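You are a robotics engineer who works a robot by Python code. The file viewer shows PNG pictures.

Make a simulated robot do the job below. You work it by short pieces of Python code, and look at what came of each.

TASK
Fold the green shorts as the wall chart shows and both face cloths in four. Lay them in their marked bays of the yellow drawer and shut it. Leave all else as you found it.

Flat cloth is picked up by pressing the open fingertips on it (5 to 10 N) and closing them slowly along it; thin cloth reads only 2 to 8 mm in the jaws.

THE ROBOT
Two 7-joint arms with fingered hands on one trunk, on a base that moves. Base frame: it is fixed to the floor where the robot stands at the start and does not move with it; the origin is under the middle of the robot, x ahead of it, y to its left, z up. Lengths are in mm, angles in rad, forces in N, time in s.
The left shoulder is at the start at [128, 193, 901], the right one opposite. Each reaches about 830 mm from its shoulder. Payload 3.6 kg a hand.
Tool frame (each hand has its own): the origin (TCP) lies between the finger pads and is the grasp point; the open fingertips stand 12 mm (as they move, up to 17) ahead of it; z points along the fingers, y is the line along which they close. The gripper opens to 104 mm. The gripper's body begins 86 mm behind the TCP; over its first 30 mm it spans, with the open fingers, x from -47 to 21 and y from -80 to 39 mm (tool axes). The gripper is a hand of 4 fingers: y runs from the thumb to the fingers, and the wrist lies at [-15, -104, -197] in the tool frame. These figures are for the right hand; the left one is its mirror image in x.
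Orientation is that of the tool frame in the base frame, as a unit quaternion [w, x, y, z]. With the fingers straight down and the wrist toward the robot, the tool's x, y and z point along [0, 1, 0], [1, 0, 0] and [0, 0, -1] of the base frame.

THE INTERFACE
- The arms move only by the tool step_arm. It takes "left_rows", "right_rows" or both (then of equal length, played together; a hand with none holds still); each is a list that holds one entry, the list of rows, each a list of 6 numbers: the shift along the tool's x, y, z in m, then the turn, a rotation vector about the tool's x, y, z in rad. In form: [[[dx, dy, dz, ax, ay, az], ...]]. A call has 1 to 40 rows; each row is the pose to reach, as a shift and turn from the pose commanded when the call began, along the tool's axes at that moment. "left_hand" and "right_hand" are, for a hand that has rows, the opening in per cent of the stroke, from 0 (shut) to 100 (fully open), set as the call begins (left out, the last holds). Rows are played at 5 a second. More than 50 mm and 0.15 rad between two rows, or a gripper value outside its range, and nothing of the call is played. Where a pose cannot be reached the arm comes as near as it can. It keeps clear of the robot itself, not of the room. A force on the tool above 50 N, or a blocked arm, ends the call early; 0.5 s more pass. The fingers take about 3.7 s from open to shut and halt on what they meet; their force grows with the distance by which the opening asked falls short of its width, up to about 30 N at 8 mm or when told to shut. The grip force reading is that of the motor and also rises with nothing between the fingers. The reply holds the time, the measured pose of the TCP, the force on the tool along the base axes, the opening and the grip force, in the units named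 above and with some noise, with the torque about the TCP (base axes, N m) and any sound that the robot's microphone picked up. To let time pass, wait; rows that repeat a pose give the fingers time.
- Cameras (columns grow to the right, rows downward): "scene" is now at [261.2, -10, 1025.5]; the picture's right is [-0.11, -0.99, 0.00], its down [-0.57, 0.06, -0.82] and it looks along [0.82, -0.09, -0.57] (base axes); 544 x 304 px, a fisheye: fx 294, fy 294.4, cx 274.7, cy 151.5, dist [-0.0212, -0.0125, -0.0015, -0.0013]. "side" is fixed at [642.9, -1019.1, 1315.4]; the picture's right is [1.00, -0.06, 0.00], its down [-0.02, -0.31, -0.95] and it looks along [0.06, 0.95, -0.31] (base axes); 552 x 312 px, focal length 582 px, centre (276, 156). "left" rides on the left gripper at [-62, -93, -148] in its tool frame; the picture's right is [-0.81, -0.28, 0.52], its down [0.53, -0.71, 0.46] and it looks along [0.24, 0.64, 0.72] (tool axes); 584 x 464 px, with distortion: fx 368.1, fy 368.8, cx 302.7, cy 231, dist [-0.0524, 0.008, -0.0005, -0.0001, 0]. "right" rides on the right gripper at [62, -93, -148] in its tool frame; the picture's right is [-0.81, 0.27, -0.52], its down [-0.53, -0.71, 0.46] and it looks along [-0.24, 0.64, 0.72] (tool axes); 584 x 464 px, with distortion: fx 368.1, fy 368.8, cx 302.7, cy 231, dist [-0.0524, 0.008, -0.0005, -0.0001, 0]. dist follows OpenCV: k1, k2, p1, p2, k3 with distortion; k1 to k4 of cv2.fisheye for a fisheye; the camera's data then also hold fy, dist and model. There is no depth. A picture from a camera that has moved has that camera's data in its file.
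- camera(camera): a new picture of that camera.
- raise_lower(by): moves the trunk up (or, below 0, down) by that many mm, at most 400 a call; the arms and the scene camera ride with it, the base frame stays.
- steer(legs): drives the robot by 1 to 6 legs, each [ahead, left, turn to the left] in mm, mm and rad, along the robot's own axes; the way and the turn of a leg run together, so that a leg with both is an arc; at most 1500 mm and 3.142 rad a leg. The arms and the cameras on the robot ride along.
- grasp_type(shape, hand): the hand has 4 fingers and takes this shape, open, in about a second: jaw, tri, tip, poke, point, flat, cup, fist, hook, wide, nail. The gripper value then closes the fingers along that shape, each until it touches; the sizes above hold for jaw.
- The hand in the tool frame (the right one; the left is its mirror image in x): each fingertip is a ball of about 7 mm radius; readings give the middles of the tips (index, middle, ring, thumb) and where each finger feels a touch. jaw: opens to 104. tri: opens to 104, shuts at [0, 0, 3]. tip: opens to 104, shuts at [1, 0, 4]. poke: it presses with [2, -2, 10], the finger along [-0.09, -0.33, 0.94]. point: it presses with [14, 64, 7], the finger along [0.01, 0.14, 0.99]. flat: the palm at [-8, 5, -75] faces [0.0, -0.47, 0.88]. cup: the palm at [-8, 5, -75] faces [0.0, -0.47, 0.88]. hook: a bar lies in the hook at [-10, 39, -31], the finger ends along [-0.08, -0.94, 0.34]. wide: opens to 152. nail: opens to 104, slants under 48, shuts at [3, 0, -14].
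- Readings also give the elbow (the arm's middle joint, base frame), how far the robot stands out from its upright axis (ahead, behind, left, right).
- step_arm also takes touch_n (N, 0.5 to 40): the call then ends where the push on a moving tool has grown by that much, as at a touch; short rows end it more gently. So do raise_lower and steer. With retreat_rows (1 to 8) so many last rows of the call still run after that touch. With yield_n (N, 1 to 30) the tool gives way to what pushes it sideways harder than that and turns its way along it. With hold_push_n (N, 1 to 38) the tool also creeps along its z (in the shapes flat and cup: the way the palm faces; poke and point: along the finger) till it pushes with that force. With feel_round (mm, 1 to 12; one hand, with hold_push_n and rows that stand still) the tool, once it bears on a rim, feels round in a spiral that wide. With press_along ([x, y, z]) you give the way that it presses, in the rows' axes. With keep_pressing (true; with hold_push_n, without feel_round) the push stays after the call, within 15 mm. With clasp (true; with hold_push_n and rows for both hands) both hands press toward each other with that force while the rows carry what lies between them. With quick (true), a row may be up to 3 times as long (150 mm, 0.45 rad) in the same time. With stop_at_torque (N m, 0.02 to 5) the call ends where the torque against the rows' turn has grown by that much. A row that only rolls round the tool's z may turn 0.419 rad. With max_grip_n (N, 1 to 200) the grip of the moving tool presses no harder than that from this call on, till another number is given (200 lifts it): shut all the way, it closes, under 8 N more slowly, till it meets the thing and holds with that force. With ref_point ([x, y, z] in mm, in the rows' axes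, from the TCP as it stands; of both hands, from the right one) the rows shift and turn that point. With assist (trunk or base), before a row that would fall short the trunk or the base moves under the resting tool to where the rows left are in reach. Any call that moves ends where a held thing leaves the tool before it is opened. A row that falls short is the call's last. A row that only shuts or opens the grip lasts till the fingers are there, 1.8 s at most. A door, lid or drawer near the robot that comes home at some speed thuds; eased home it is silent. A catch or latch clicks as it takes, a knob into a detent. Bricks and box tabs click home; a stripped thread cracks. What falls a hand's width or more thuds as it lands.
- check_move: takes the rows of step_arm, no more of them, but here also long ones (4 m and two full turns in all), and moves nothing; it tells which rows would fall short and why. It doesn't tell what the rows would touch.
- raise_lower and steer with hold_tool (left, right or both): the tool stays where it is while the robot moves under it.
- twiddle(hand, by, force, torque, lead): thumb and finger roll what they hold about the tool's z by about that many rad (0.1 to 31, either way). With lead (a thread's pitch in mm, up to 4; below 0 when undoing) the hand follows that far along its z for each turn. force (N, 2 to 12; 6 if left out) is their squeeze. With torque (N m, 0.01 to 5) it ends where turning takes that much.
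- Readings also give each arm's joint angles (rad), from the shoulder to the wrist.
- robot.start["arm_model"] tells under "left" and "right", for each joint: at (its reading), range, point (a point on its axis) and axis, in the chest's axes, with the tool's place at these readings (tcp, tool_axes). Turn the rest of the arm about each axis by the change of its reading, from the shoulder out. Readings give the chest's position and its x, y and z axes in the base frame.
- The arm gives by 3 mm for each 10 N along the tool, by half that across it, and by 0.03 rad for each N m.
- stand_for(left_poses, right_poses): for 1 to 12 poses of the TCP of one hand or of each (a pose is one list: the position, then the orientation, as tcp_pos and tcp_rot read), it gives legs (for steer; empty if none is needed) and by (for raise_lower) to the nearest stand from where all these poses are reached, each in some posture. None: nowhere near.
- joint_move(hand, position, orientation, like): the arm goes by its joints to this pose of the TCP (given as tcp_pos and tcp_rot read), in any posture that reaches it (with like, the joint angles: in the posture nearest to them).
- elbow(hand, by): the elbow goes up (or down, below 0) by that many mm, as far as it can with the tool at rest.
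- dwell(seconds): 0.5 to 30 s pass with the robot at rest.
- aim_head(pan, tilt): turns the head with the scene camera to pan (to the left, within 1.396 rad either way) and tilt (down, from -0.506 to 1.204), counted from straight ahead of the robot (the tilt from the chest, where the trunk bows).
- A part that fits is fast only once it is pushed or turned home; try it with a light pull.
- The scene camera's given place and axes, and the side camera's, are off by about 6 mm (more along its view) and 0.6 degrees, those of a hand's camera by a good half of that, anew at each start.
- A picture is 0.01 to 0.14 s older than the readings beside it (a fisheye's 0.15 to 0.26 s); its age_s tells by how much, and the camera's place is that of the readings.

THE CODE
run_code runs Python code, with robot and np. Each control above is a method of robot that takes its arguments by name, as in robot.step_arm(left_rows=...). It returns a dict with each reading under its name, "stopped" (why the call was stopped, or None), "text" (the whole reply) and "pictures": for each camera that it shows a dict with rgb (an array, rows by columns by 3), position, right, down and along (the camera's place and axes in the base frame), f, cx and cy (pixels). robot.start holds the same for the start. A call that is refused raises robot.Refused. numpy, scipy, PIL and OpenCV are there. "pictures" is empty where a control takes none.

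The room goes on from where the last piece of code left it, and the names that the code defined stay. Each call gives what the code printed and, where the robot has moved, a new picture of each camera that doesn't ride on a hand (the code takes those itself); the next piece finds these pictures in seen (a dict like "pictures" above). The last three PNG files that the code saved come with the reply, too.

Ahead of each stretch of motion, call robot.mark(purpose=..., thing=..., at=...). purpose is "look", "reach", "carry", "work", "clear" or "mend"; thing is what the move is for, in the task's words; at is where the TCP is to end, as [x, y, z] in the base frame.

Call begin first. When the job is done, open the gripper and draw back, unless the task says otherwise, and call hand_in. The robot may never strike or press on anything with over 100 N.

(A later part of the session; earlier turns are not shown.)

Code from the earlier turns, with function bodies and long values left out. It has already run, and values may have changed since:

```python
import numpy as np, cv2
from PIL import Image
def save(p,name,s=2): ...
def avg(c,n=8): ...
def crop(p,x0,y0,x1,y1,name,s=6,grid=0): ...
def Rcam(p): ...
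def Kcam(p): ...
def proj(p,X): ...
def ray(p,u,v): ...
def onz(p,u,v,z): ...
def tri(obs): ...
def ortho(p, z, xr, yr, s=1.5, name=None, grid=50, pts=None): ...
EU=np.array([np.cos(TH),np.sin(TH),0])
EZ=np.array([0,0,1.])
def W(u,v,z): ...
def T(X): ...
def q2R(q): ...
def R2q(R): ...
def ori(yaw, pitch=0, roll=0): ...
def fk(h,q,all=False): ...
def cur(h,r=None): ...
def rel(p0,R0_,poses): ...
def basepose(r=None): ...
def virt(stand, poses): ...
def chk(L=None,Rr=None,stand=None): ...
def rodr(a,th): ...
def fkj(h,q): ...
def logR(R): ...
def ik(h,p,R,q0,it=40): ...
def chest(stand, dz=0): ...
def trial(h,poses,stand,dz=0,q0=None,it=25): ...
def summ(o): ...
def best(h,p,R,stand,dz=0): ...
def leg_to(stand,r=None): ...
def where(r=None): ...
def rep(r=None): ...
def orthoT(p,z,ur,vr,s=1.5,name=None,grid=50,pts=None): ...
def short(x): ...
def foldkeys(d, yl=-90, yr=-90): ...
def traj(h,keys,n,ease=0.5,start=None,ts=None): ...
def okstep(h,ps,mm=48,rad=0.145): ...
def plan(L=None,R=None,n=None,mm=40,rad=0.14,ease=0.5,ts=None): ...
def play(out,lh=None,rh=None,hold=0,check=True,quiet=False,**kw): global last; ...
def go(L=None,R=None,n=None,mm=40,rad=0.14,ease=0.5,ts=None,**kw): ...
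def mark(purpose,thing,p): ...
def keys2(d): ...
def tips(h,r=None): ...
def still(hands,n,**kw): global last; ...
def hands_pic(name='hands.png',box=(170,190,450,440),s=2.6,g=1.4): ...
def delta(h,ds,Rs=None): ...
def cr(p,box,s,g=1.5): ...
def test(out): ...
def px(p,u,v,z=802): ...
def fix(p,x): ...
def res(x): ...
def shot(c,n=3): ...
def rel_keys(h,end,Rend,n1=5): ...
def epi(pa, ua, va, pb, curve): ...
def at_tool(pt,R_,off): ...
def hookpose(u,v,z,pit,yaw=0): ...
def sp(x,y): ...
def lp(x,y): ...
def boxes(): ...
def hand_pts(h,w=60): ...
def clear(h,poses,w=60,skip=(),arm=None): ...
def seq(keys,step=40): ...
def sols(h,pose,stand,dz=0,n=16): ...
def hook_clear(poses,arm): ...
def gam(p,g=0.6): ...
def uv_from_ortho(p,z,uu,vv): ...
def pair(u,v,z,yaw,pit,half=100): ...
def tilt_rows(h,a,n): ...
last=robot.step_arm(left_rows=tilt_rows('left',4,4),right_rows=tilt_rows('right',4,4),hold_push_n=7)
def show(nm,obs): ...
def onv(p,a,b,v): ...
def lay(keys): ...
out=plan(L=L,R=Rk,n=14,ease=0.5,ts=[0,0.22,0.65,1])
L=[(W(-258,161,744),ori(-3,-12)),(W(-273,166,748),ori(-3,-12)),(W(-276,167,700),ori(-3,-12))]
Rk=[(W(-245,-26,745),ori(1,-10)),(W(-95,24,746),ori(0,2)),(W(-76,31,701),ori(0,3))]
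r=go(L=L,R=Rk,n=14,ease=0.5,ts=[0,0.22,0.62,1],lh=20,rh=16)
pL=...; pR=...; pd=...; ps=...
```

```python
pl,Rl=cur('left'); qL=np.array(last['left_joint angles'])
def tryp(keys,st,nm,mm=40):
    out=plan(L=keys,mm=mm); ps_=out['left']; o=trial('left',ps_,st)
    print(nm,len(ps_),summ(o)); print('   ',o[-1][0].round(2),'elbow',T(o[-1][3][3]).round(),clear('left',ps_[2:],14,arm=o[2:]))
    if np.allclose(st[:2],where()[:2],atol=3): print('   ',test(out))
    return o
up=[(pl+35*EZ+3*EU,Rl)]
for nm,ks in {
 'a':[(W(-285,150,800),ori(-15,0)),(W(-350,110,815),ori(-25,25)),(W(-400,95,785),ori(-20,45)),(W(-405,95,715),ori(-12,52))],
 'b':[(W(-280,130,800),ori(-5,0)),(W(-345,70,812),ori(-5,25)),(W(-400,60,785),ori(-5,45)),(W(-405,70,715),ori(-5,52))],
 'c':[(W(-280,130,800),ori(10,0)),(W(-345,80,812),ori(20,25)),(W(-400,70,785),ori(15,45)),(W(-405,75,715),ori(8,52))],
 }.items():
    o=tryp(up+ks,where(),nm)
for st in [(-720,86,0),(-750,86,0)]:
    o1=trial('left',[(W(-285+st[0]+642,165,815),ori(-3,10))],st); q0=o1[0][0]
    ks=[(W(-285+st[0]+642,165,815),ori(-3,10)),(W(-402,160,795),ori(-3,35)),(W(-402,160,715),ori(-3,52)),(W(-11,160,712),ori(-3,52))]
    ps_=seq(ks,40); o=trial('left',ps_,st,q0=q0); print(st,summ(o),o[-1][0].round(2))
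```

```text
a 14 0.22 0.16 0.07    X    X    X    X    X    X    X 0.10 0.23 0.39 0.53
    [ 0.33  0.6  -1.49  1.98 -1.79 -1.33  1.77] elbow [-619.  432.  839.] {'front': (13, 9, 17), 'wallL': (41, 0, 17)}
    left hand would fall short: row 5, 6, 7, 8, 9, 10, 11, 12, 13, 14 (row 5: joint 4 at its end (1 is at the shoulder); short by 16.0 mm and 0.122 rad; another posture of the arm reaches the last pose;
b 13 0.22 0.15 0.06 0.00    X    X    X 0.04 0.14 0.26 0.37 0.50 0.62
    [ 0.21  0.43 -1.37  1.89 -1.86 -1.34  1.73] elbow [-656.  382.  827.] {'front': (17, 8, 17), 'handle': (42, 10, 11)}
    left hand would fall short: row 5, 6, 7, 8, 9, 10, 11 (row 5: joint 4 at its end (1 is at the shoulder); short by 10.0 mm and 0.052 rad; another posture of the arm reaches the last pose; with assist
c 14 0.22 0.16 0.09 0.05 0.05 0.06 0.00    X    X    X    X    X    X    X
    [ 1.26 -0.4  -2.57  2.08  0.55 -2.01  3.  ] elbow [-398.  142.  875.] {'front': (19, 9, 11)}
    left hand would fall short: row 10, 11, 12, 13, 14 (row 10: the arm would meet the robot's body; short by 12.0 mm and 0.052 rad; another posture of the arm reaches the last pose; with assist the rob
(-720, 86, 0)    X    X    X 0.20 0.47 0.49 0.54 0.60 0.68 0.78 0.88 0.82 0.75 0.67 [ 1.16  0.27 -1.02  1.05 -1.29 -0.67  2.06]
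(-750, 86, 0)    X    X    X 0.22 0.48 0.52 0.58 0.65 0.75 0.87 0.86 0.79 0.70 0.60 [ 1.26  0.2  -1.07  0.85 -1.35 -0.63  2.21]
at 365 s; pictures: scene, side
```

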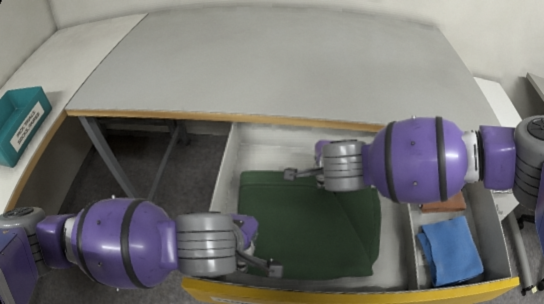

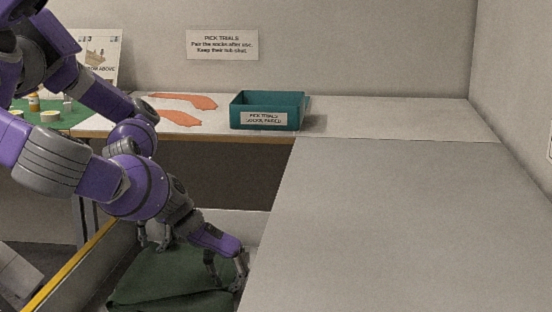

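```python
pl,Rl=cur('left'); pr,Rr_=cur('right')
L=[(pl+32*EZ+3*EU,Rl),(W(-255,150,775),ori(-3,-3)),(W(-232,105,812),ori(-3,8))]
Rk=[(pr+32*EZ-3*EU,Rr_),(W(-105,-30,800),ori(0,2)),(W(-110,-185,900),ori(0,0))]
out=plan(L=L,R=Rk,mm=36,ts=[0,0.2,0.55,1]); print(len(out['left']),test(out))
for h in out:
    o=trial(h,out[h],where()); print(h,summ(o),clear(h,out[h],25,arm=o))
    if h=='left': q0=o[-1][0]
for bu in (-752,-765):
    st=(bu,86,0); sh=bu+642.4
    ks=[(W(-232+sh,105,812),ori(-3,8)),(W(-398,100,795),ori(-3,30)),(W(-404,125,745),ori(-3,46)),(W(-395,135,712),ori(-3,52)),(W(-11,135,712),ori(-3,52))]
    ps_=seq(ks,25); o=trial('left',ps_,st,q0=q0); print(st,summ(o),o[-1][0].round(2)); print(clear('left',ps_[:7],10,arm=o[:7]),clear('left',ps_,10,arm=o,skip=('front','floor','wallL','back','handle','div')))
    print([T(x[3][3]).round().tolist() for x in o[::4]])
```

```text
13 OK
left 0.25 0.22 0.20 0.17 0.14 0.12 0.11 0.10 0.09 0.10 0.10 0.11 0.12 {'front': (16, 0, 3), 'wallL': (34, 0, 18), 'floor': (16, 0, 11)}
right 0.21 0.22 0.24 0.26 0.29 0.32 0.36 0.42 0.40 0.39 0.40 0.42 0.45 {'table': (24, 2, 13), 'floor': (16, 0, 0)}
(-752, 86, 0) 0.12 0.05 0.06 0.18 0.33 0.53 0.55 0.58 0.61 0.65 0.70 0.76 0.82 0.84 0.81 0.77 0.74 0.69 0.65 0.59 0.53 [ 1.27  0.12 -1.07  0.78 -1.37 -0.65  2.21]
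{'front': (-8, 6, 11), 'floor': (33, 6, 0)} {'table': (10, 20, 19)}
[[-387.0, 399.0, 1043.0], [-627.0, 438.0, 840.0], [-631.0, 423.0, 831.0], [-585.0, 396.0, 828.0], [-526.0, 357.0, 838.0], [-454.0, 292.0, 878.0]]
(-765, 86, 0) 0.12 0.02 0.19 0.34 0.54 0.56 0.59 0.63 0.68 0.73 0.79 0.85 0.84 0.80 0.76 0.72 0.68 0.63 0.57 0.48 [ 1.33  0.08 -1.12  0.65 -1.4  -0.64  2.31]
{'front': (-10, 6, 12), 'floor': (24, 6, 0)} {'table': (10, 19, 19)}
[[-400.0, 399.0, 1043.0], [-642.0, 436.0, 838.0], [-621.0, 417.0, 832.0], [-572.0, 386.0, 833.0], [-512.0, 339.0, 850.0]]
at 365 s; pictures: scene, side
```

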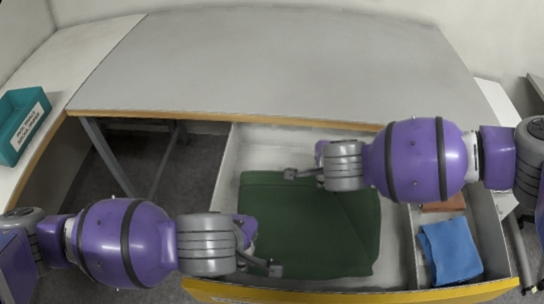

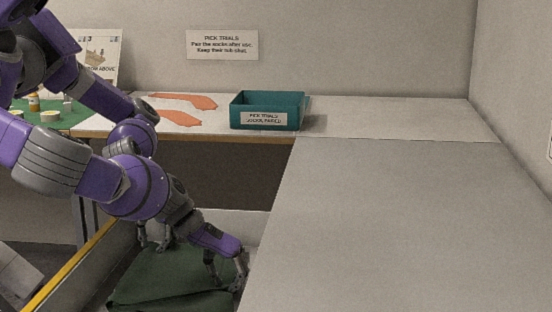

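```python
mark('clear','green shorts',L[-1][0])
r=play(out)
pd=shot('side',6); ps=shot('scene',6); pR=shot('right',3); pL=shot('left',3)
Image.fromarray(cr(gam(pd,0.7),(70,180,290,312),5,1.1)).save('c.png')
Image.fromarray(np.hstack([cr(gam(pL,0.7),(0,0,584,464),1.15,1.1),cr(gam(pR,0.7),(0,0,584,464),1.15,1.1)])).save('a.png')
orthoT(gam(ps,0.65),685,(-370,50),(-390,270),1.8,'b.png')
```

```text
t 367.8 stopped None base (-642.4, 86.2, 0.0) chest 1117.4
  left uvz [-232.2  104.8  808.5] yaw -3 zax [ 0.13 -0.   -0.99] F [0.3, 0.1, -0.4] w 20.4 gf 0.1 q [1.41, 0.513, -1.379, 2.374, 0.175, -1.838, 1.412]
  right uvz [-110.9 -184.7  897.5] yaw -0 zax [ 0. -0. -1.] F [0.3, 0.4, -0.3] w 17.7 gf 0.1 q [2.443, 1.208, -1.977, 2.058, -2.08, 1.021, -2.117]
at 368 s; pictures: scene, side, c.png, a.png, b.png
```

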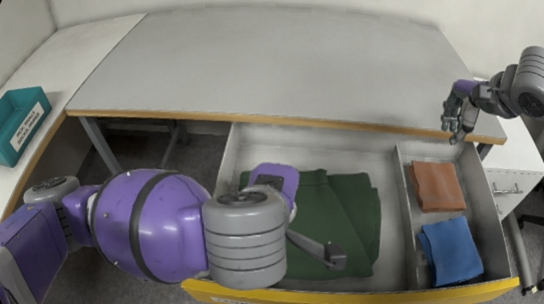

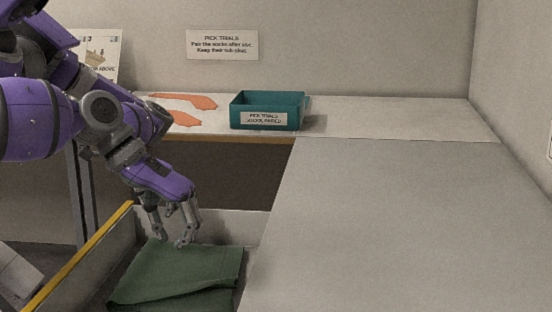

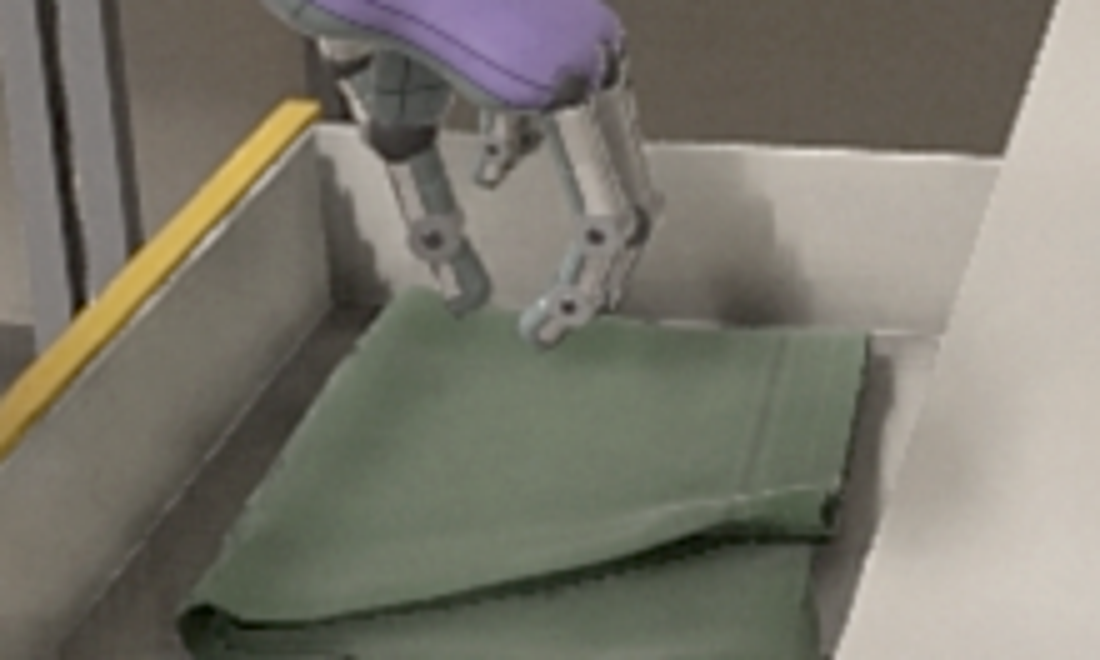

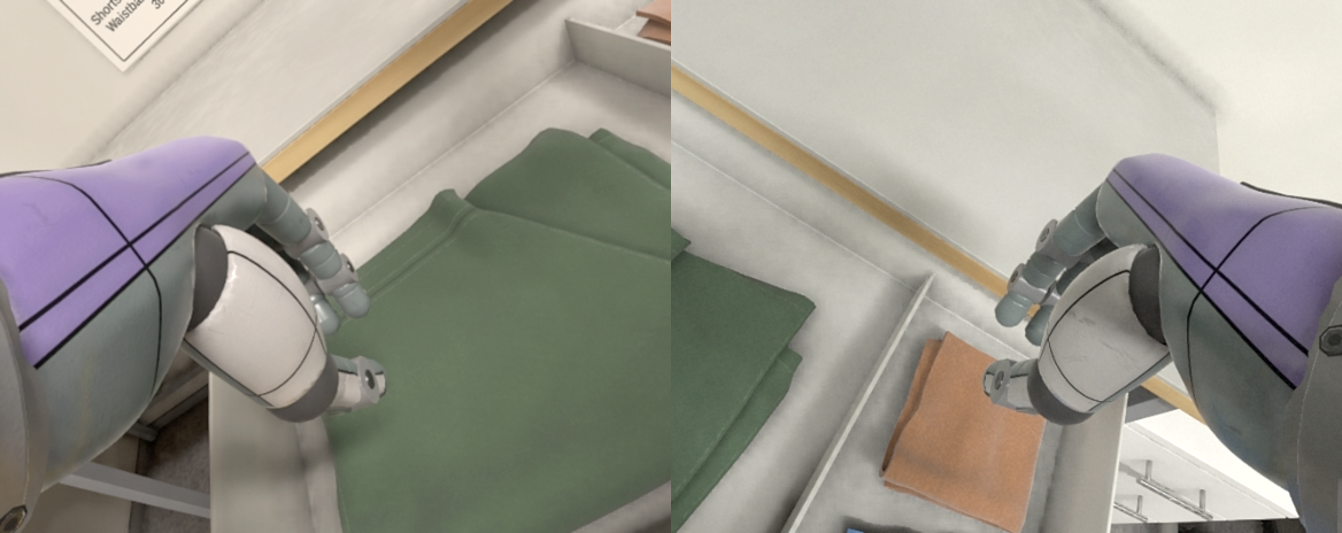

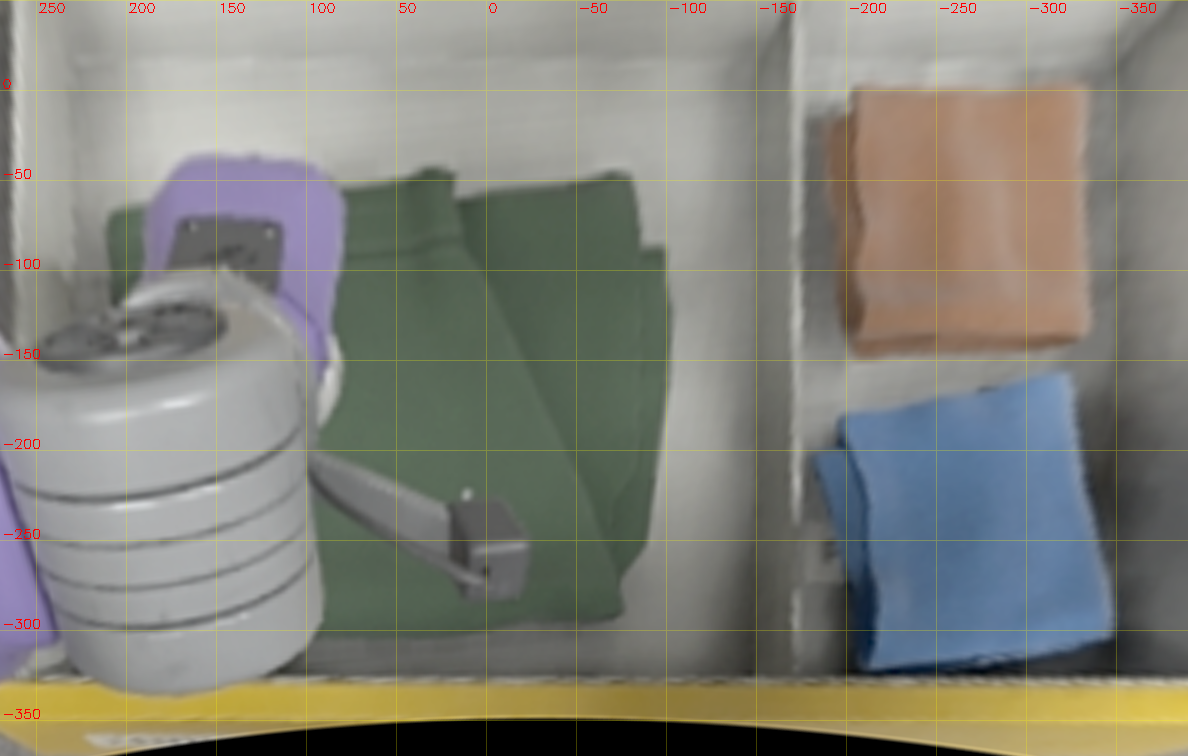

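```python
pR=shot('right',10); pL=shot('left',10)
Image.fromarray(cr(gam(pR,0.55),(0,200,170,464),4.2,1.1)).save('a.png')
Image.fromarray(cr(gam(pL,0.55),(370,80,584,220),5.5,1.1)).save('b.png')
for nm,a,b in [('top leg corner',((815-671)/1.15,303/1.15),(550/1.15,128/1.15)),('low leg corner',((801-671)/1.15,357/1.15),(603/1.15,129/1.15))]:
    show(nm,[(pR,*a),(pL,*b)])
```

```text
top leg corner [-41.2 -83.9 675.3] [0.4, 0.4]
low leg corner [ -90.6 -100.6  685.8] [0.2, 0.2]
at 368 s; pictures: a.png, b.png
```

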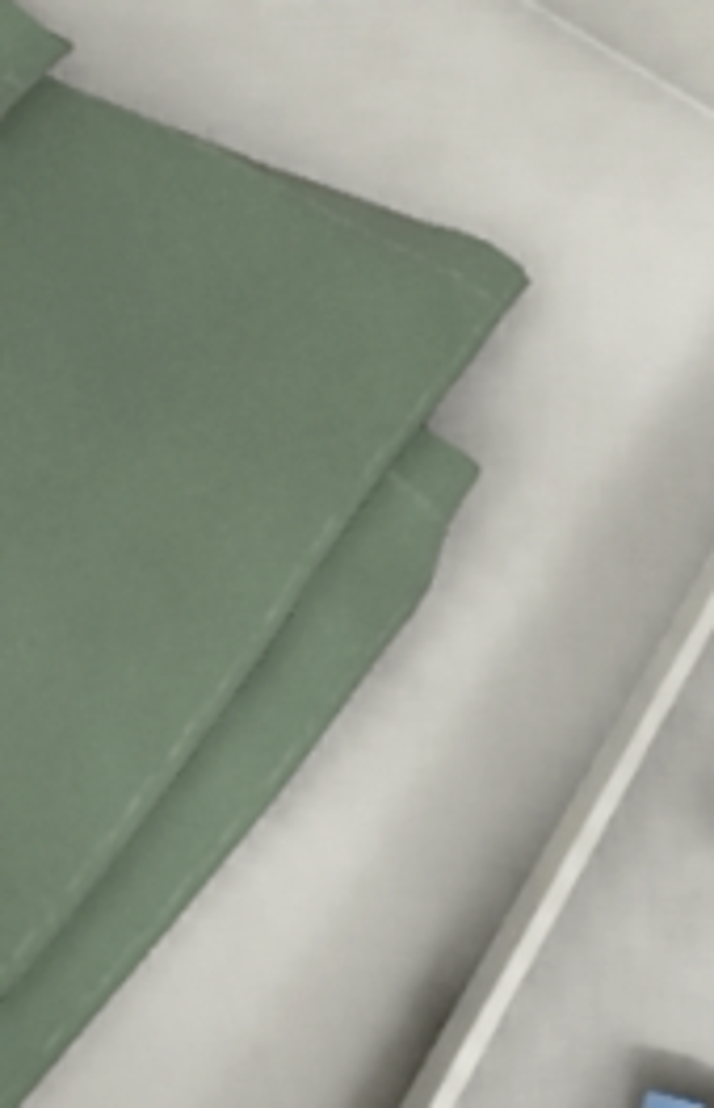

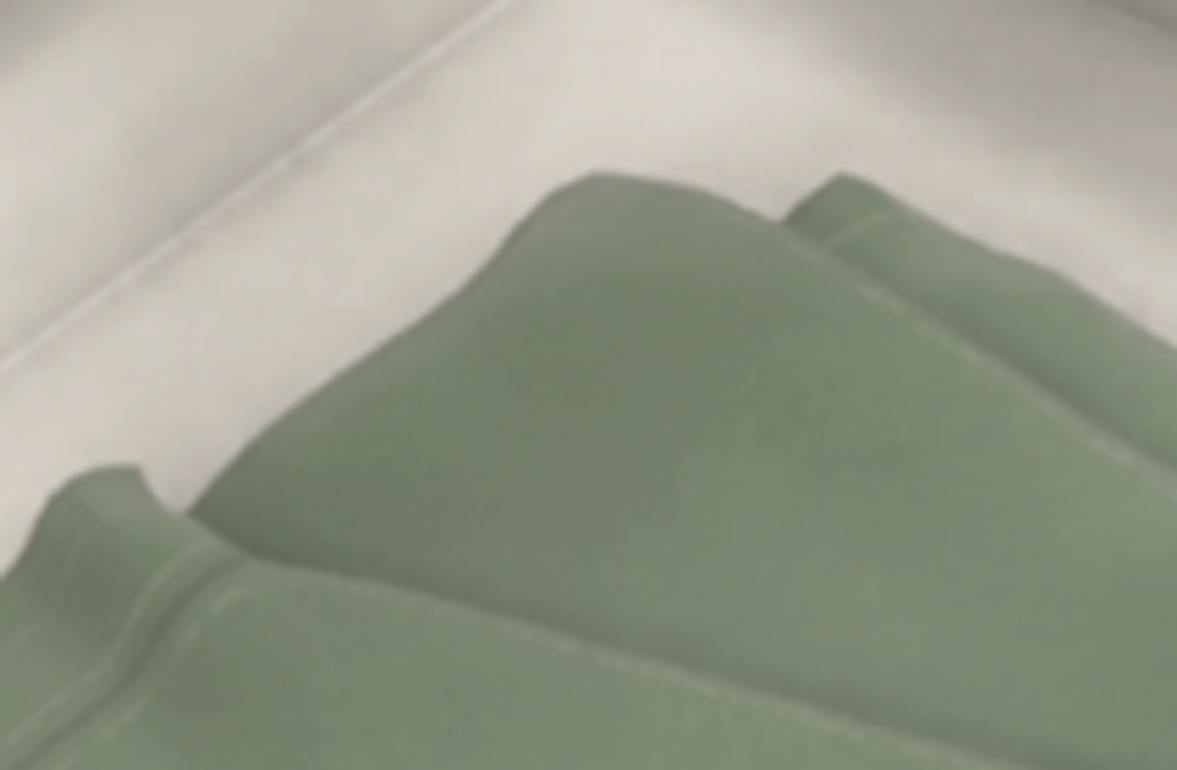

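```python
cR=lambda pts:[(x/4.2,200+y/4.2) for x,y in pts]; cL=lambda pts:[(370+x/5.5,80+y/5.5) for x,y in pts]
topR=cR([(528,282),(430,425),(330,530),(190,750),(0,1000)]); botR=cR([(480,468),(445,520),(432,585),(290,780),(20,1105)])
for a in cL([(620,176),(700,188),(780,222),(860,280),(950,340),(1060,415),(1170,487)]): print('top',epi(pL,a[0],a[1],pR,topR))
for a in cL([(843,175),(900,205),(960,238),(1050,268),(1110,305),(1172,342)]): print('bot',epi(pL,a[0],a[1],pR,botR))
hemR=cR([(528,282),(480,237),(400,215),(200,138),(48,76)])
for a in cL([(590,176),(540,205),(470,280),(330,380),(250,442),(190,510)]): print('hem',epi(pL,a[0],a[1],pR,hemR))
ps=shot('scene',12); pd=shot('side',12)
Image.fromarray(cr(gam(ps,0.5),(320,160,400,290),8,1.15)).save('a.png')
Image.fromarray(cr(gam(pd,0.5),(95,270,245,312),8,1.15)).save('b.png')
```

```text
top (array([-46.5, -85.9, 675.4]), np.float64(0.5))
top (array([-70. , -87.5, 683.5]), np.float64(0.2))
top (array([-91. , -88. , 686.6]), np.float64(0.2))
top (array([-114.9,  -84.8,  690.2]), np.float64(0.3))
top (array([-132.7,  -85.5,  687.8]), np.float64(0.3))
top (array([-152.2,  -86.7,  683.9]), np.float64(0.5))
top (array([-171.9,  -86.8,  683.3]), np.float64(0.4))
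bot (array([ -89.7, -100.5,  685.8]), np.float64(1.8))
bot (array([-100.5, -102.1,  683.7]), np.float64(0.2))
bot (array([-109.2, -105. ,  678.9]), np.float64(0.3))
bot (array([-126.3, -106.7,  680.9]), np.float64(0.1))
bot (array([-138.4, -106.3,  680.8]), np.float64(0.3))
bot (array([-150.3, -105.9,  681. ]), np.float64(0.4))
hem (array([-43.4, -82.1, 677. ]), np.float64(0.1))
hem (array([-40.6, -73. , 675.9]), np.float64(0.3))
hem (array([-44. , -55. , 673.8]), np.float64(0.2))
hem (array([-53.2, -22. , 681.8]), np.float64(0.3))
hem (array([-58.3,  -3.3, 685.3]), np.float64(0.1))
hem (array([-57.3,  11.8, 679.2]), np.float64(0.4))
at 368 s; pictures: a.png, b.png
```

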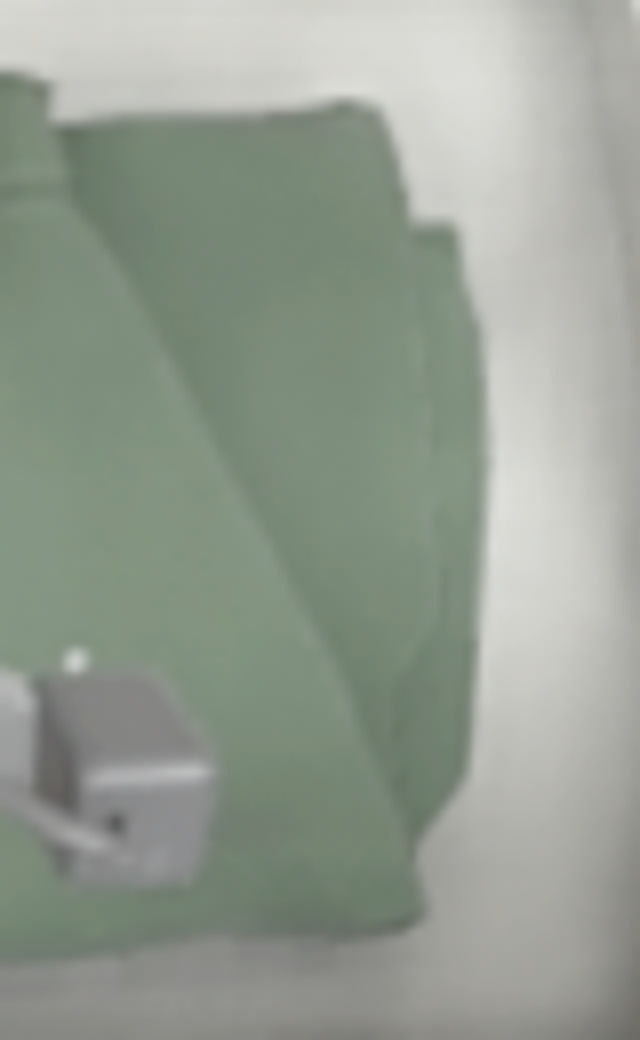

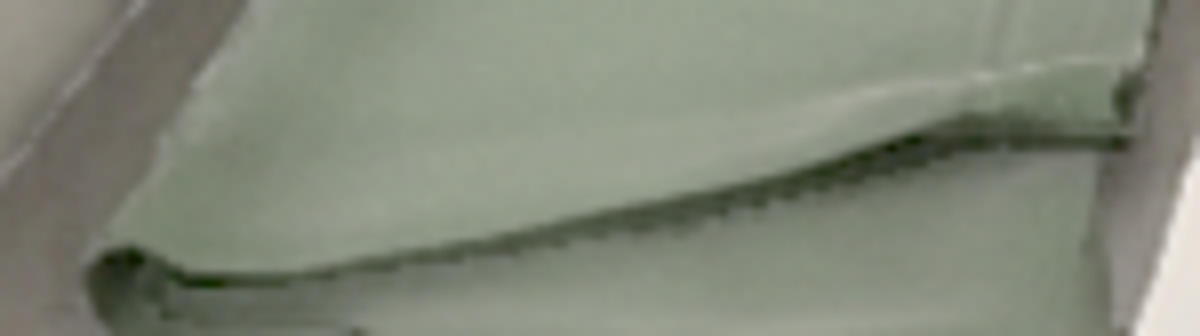

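```python
mark('reach','yellow drawer',W(-385,135,712))
last=robot.steer(legs=[leg_to((-755,86,0))]); rep()
keys=[(W(-400,100,797),ori(-3,30)),(W(-408,122,750),ori(-3,46)),(W(-392,135,712),ori(-3,52))]
out=plan(L=keys,mm=30,rad=0.13); o=trial('left',out['left'],where()); print(len(out['left']),test(out),summ(o),clear('left',out['left'],8,arm=o))
keys2=keys+[(W(-8,135,712),ori(-3,52))]; print(test(plan(L=keys2,mm=45,ease=0)))
ps=shot('scene',4); pd=shot('side',4); save(gam(ps,0.75),'a.png',2.3)
```

```text
t 369.3 stopped None base (-758.1, 87.5, 0.0) chest 1117.5
  left uvz [-345.4  105.2  808.7] yaw -3 zax [ 0.13 -0.01 -0.99] F [0.2, -0.2, -0.4] w 20.4 gf 0.0 q [1.408, 0.513, -1.379, 2.374, 0.175, -1.838, 1.412]
  right uvz [-223.9 -184.1  897.6] yaw -0 zax [ 0. -0. -1.] F [-0.1, 0.2, -0.8] w 17.7 gf 0.0 q [2.443, 1.206, -1.977, 2.058, -2.082, 1.023, -2.114]
8 OK 0.09 0.05 0.04 0.07 0.16 0.29 0.42 0.54 {'front': (9, 7, 17)}
OK
at 369 s; pictures: scene, side, a.png
```

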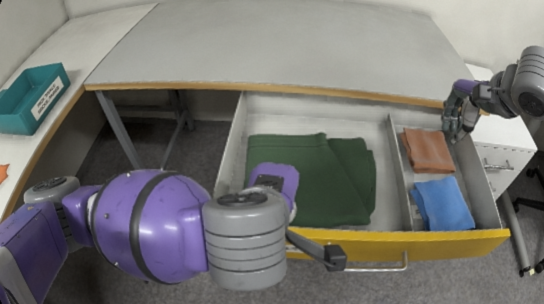

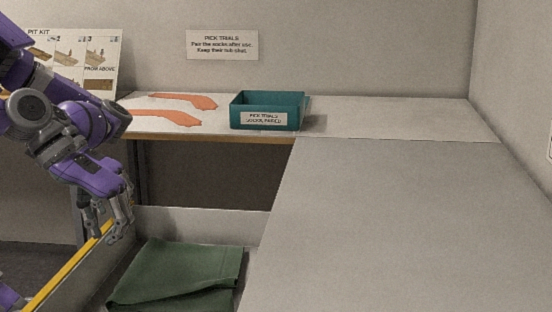

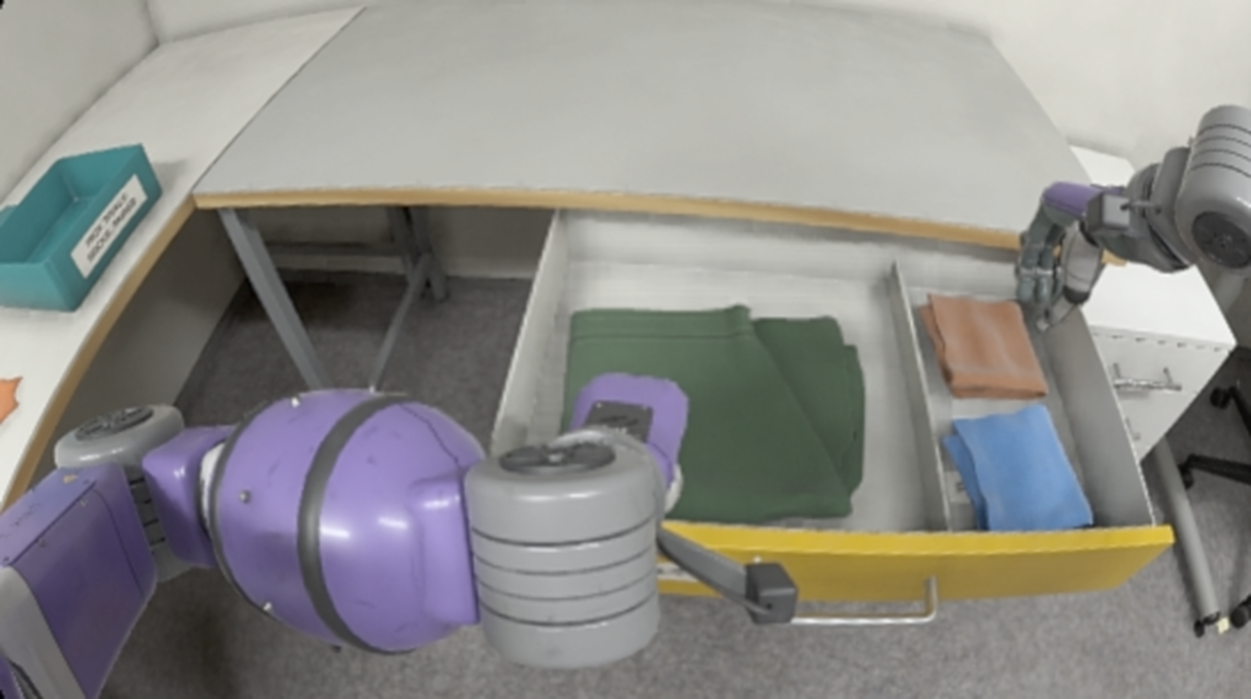

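```python
keys=[(W(-402,100,797),ori(-3,30)),(W(-412,122,750),ori(-3,46)),(W(-396,135,712),ori(-3,52))]
r=go(L=keys,n=9,ease=0.5)
print(tips('left').round())
ps=shot('scene',8); pd=shot('side',6); pL=shot('left')
orthoT(gam(ps,0.65),685,(-370,50),(-390,270),1.8,'b.png'); save(pL,'a.png',1.6)
Image.fromarray(cr(gam(pd,0.7),(0,150,290,312),4,1.1)).save('c.png')
```

```text
t 372.1 stopped None base (-758.6, 87.5, 0.0) chest 1117.9
  left uvz [-395.3  133.7  711.9] yaw -3 zax [ 0.78 -0.04 -0.62] F [0.4, 0.3, -0.1] w 20.4 gf 0.0 q [0.948, 0.593, -1.819, 1.972, -1.279, -1.658, 1.826]
  right uvz [-223.9 -184.1  897.3] yaw -0 zax [ 0. -0. -1.] F [0.0, 0.3, -0.5] w 17.7 gf 0.0 q [2.442, 1.206, -1.979, 2.058, -2.084, 1.021, -2.112]
[[-382.  127.  723.]
 [-381.  144.  724.]
 [-383.  160.  727.]
 [-405.  134.  696.]]
at 372 s; pictures: scene, side, b.png, a.png, c.png
```

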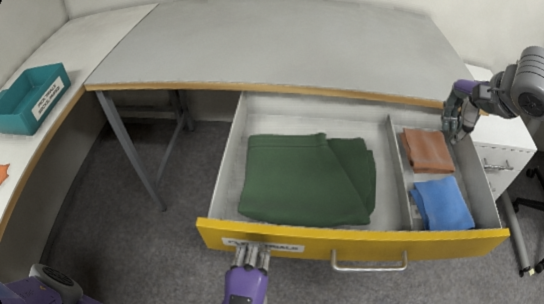

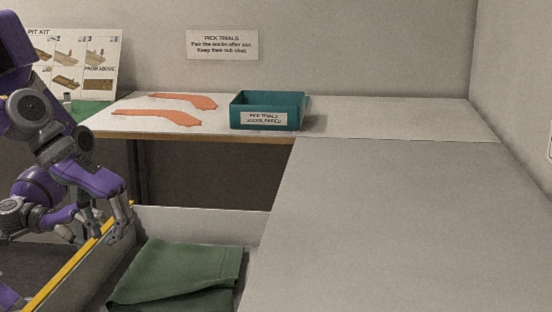

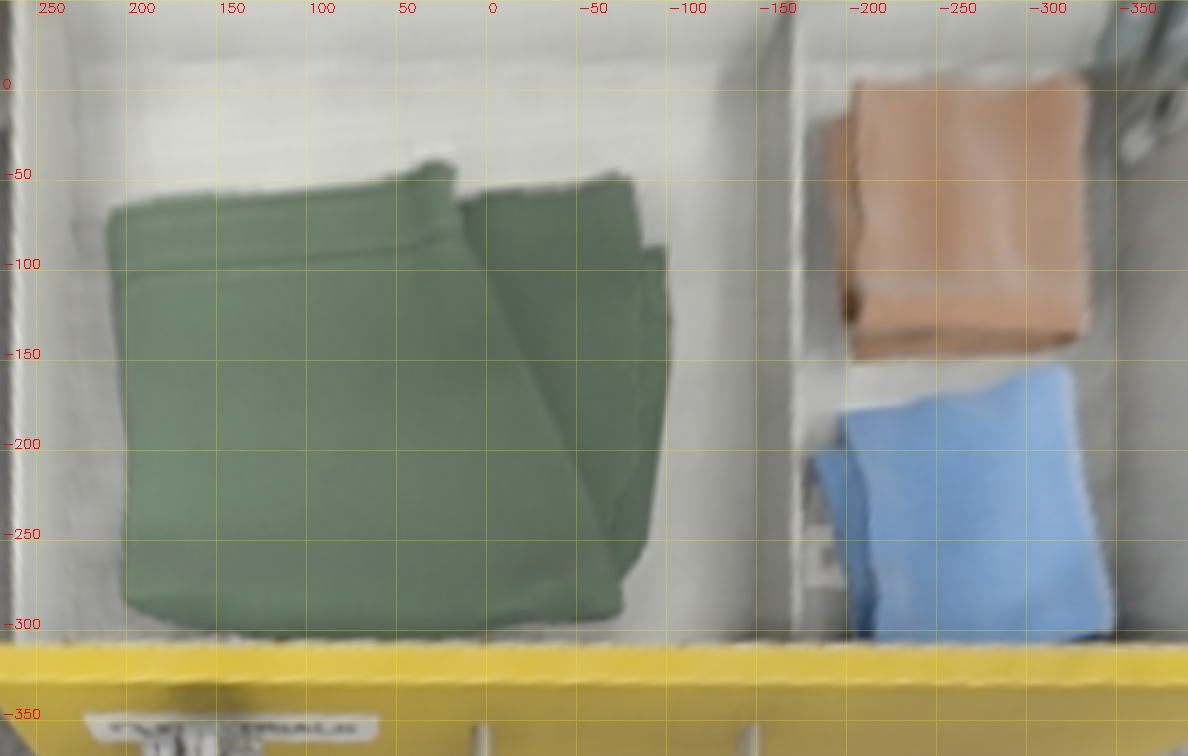

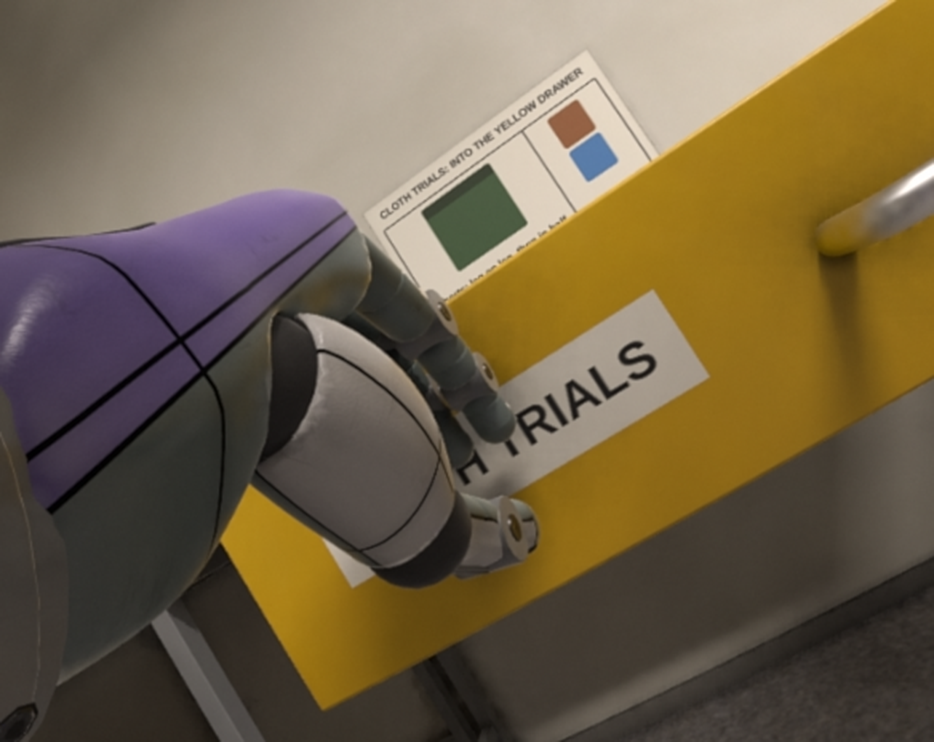

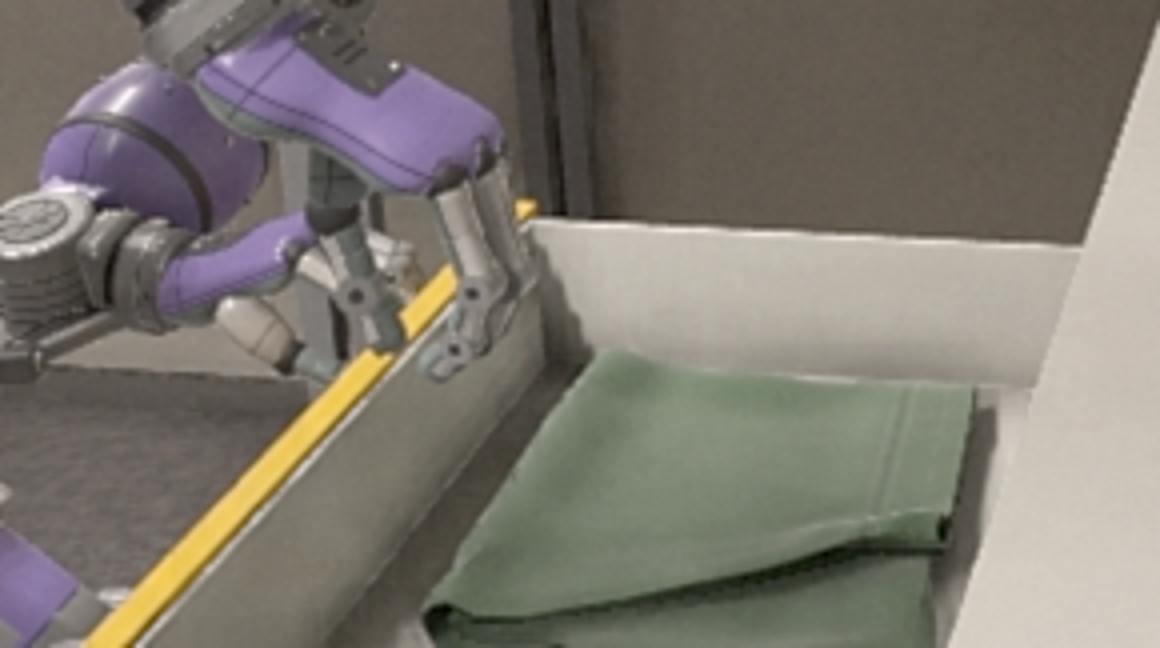

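```python
mark('work','yellow drawer',W(-17,135,712))
r=go(L=[(W(-42,135,711),ori(-3,54))],n=22,ease=0.85)
ps1=shot('scene',3)
if r is not None and r['stopped'] is None:
    r=go(L=[(W(-8,135,711),ori(-3,54))],n=10,ease=0,touch_n=7)
    print(r['text'][-600:] if r else None)
print(tips('left').round())
ps=shot('scene',6); pL=shot('left',4)
Image.fromarray(np.vstack([cr(gam(ps1,0.75),(100,30,544,230),2.6,1),cr(gam(ps,0.75),(100,30,544,230),2.6,1)])).save('b.png'); save(gam(pL,0.75),'a.png',1.7)
```

```text
t 376.9 stopped None base (-758.6, 87.5, 0.0) chest 1116.9
  left uvz [-42.8 135.5 711.8] yaw -3 zax [ 0.81 -0.04 -0.59] F [-1.5, 0.5, -0.7] w 20.5 gf 0.1 q [1.415, 0.229, -1.571, 0.92, -0.997, -0.925, 2.272]
  right uvz [-224.  -184.1  897.4] yaw -0 zax [ 0. -0. -1.] F [-0.1, 0.1, -0.5] w 17.7 gf 0.0 q [2.445, 1.206, -1.977, 2.058, -2.08, 1.023, -2.114]
  left_touch : [None, [12.2, 37.2, 0.3], None, None]
t 379.3 stopped stopped in row 10 (left hand): the force on the tool changed by as much as was asked; the commanded pose now lies on the row's line, as far along as the tool got base (-758.6, 87.5, 0.0) chest 1116.9
  left uvz [-16.7 134.9 711.7] yaw -3 zax [ 0.81 -0.04 -0.58] F [-3.7, 1.0, 0.1] w 19.6 gf 0.1 q [1.447, 0.131, -1.578, 0.695, -1.065, -0.841, 2.405]
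  right uvz [-224.3 -184.2  897.5] yaw -0 zax [ 0. -0. -1.] F [0.2, -0.1, -0.7] w 17.7 gf 0.1 q [2.445, 1.206, -1.977, 2.058, -2.08, 1.023, -2.114]
  left_touch : [None, [12.2, 34.6, 1.2], None, None]
  heard : thud
-1.977, 2.058, -2.08, 1.023, -2.114]
right_elbow: [61.0, -284.0, 1137.0]
left joints allow a turn about the tool's z of: [1.745, -0.873]
trunk travel left (down, up): [-338.0, 198.0]
robot x, y, heading: [-65.5, 222.6, -0.181]
stands out: [770.0, 280.0, 270.0, 550.0]
chest position: [-2.6, 210.1, 1116.9]
chest axes: [[0.832, -0.1509, -0.5339], [0.1785, 0.9839, 0.0], [0.5253, -0.0953, 0.8456]]
head pan, tilt: [0.098, 0.852]
heard: thud
stopped in row 10 (left hand): the force on the tool changed by as much as was asked; the commanded pose now lies on the row's line, as far along as the tool got
[[ -4. 128. 724.]
 [ -3. 145. 723.]
 [ -5. 161. 728.]
 [-25. 135. 696.]]
at 379 s; pictures: scene, side, b.png, a.png
```

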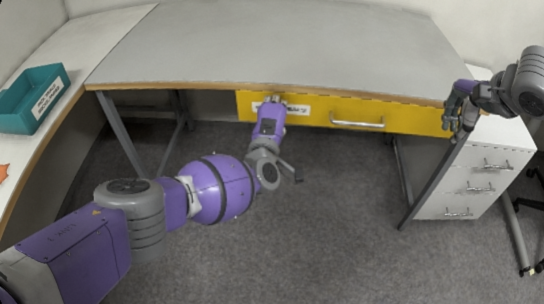

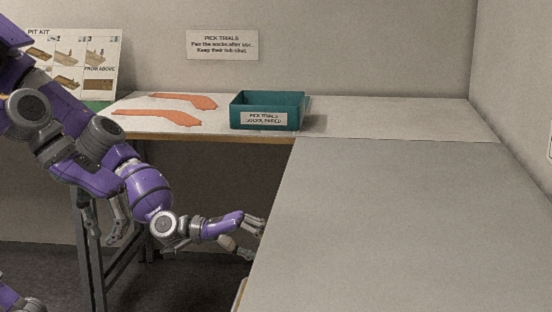

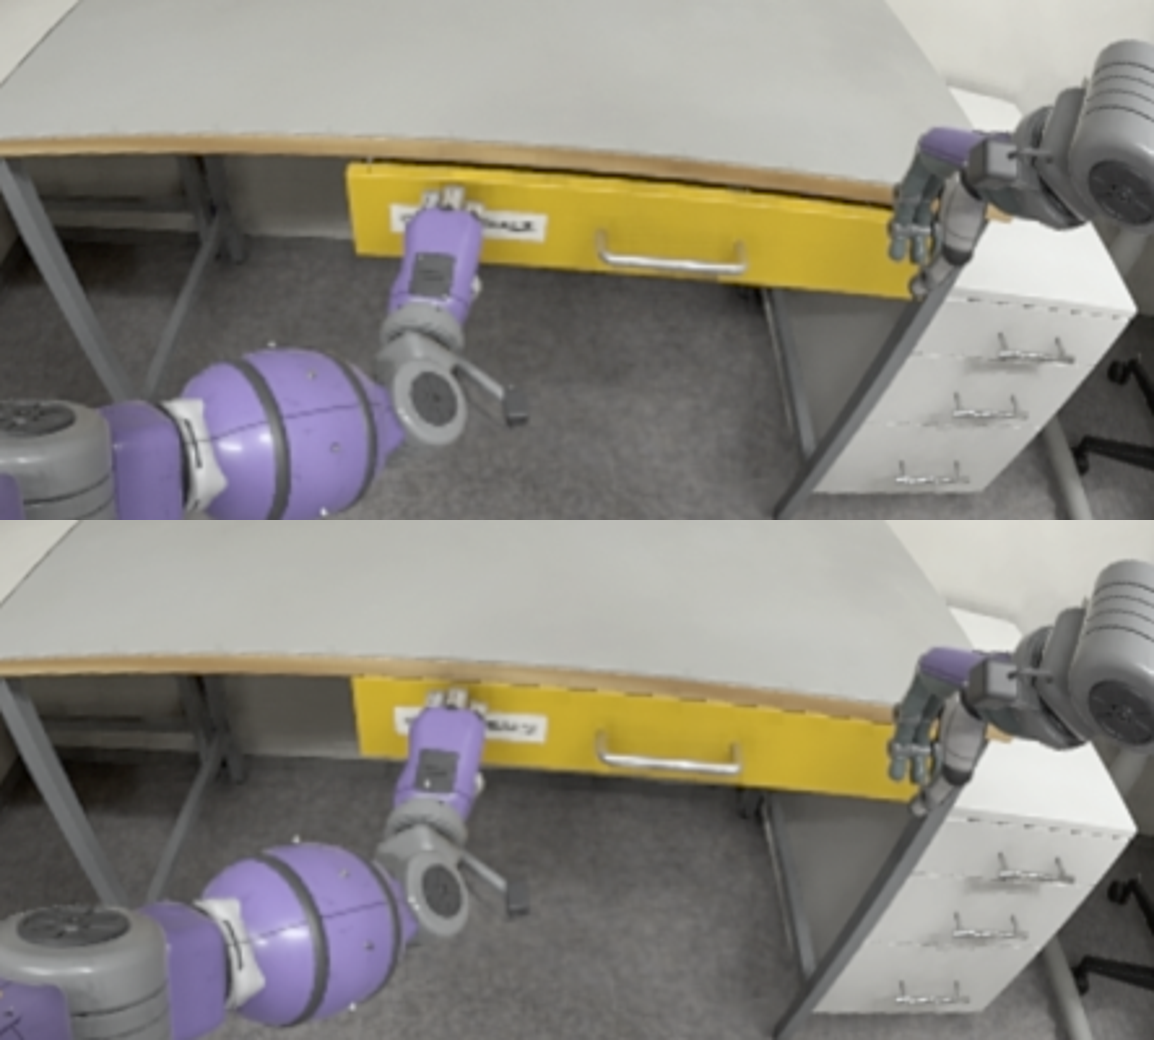

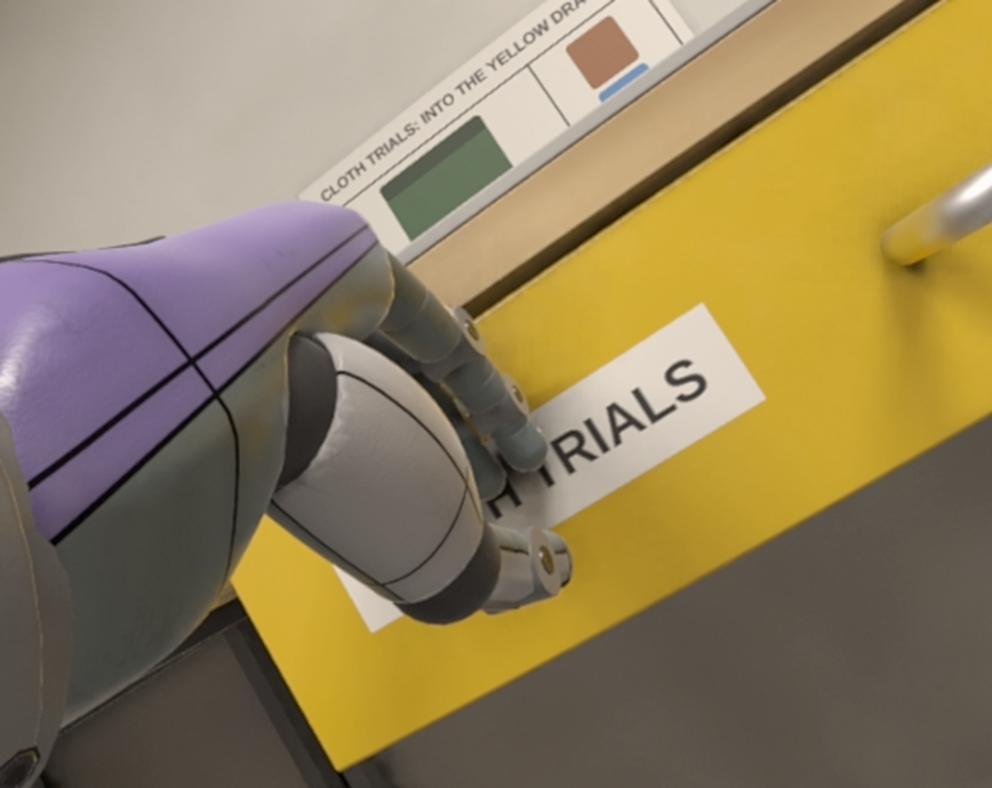

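```python
mark('clear','yellow drawer',W(-235,190,770))
pr,Rr_=cur('right')
r=go(L=[(W(-90,142,718),ori(-3,53)),(W(-235,190,770),ori(-3,45))],R=[(pr,Rr_),(pr,Rr_)],n=15,ease=0.7,ts=[0,0.33,1],lh=100,rh=100)
ps=shot('scene',8); pL=shot('left',4); pR=shot('right',4); pd=shot('side',4)
save(gam(ps,0.6),'a.png',2.3); Image.fromarray(np.hstack([cr(gam(pL,0.7),(0,0,584,464),1.15,1.0),cr(gam(pR,0.7),(0,0,584,464),1.15,1.0)])).save('b.png')
orthoT(ps,716,(-120,40),(-220,100),4,'c.png',grid=20)
```

```text
t 382.7 stopped None base (-758.6, 87.5, 0.0) chest 1116.7
  left uvz [-233.3  190.6  770. ] yaw -3 zax [ 0.7  -0.04 -0.71] F [0.4, -0.1, -0.1] w 94.3 gf 0.1 q [1.269, 0.798, -1.564, 2.053, -0.756, -1.274, 1.777]
  right uvz [-224.  -184.   897.5] yaw -0 zax [ 0. -0. -1.] F [0.2, 0.1, -0.3] w 93.4 gf 0.0 q [2.445, 1.206, -1.977, 2.058, -2.08, 1.023, -2.114]
at 385 s; pictures: scene, side, a.png, b.png, c.png
```

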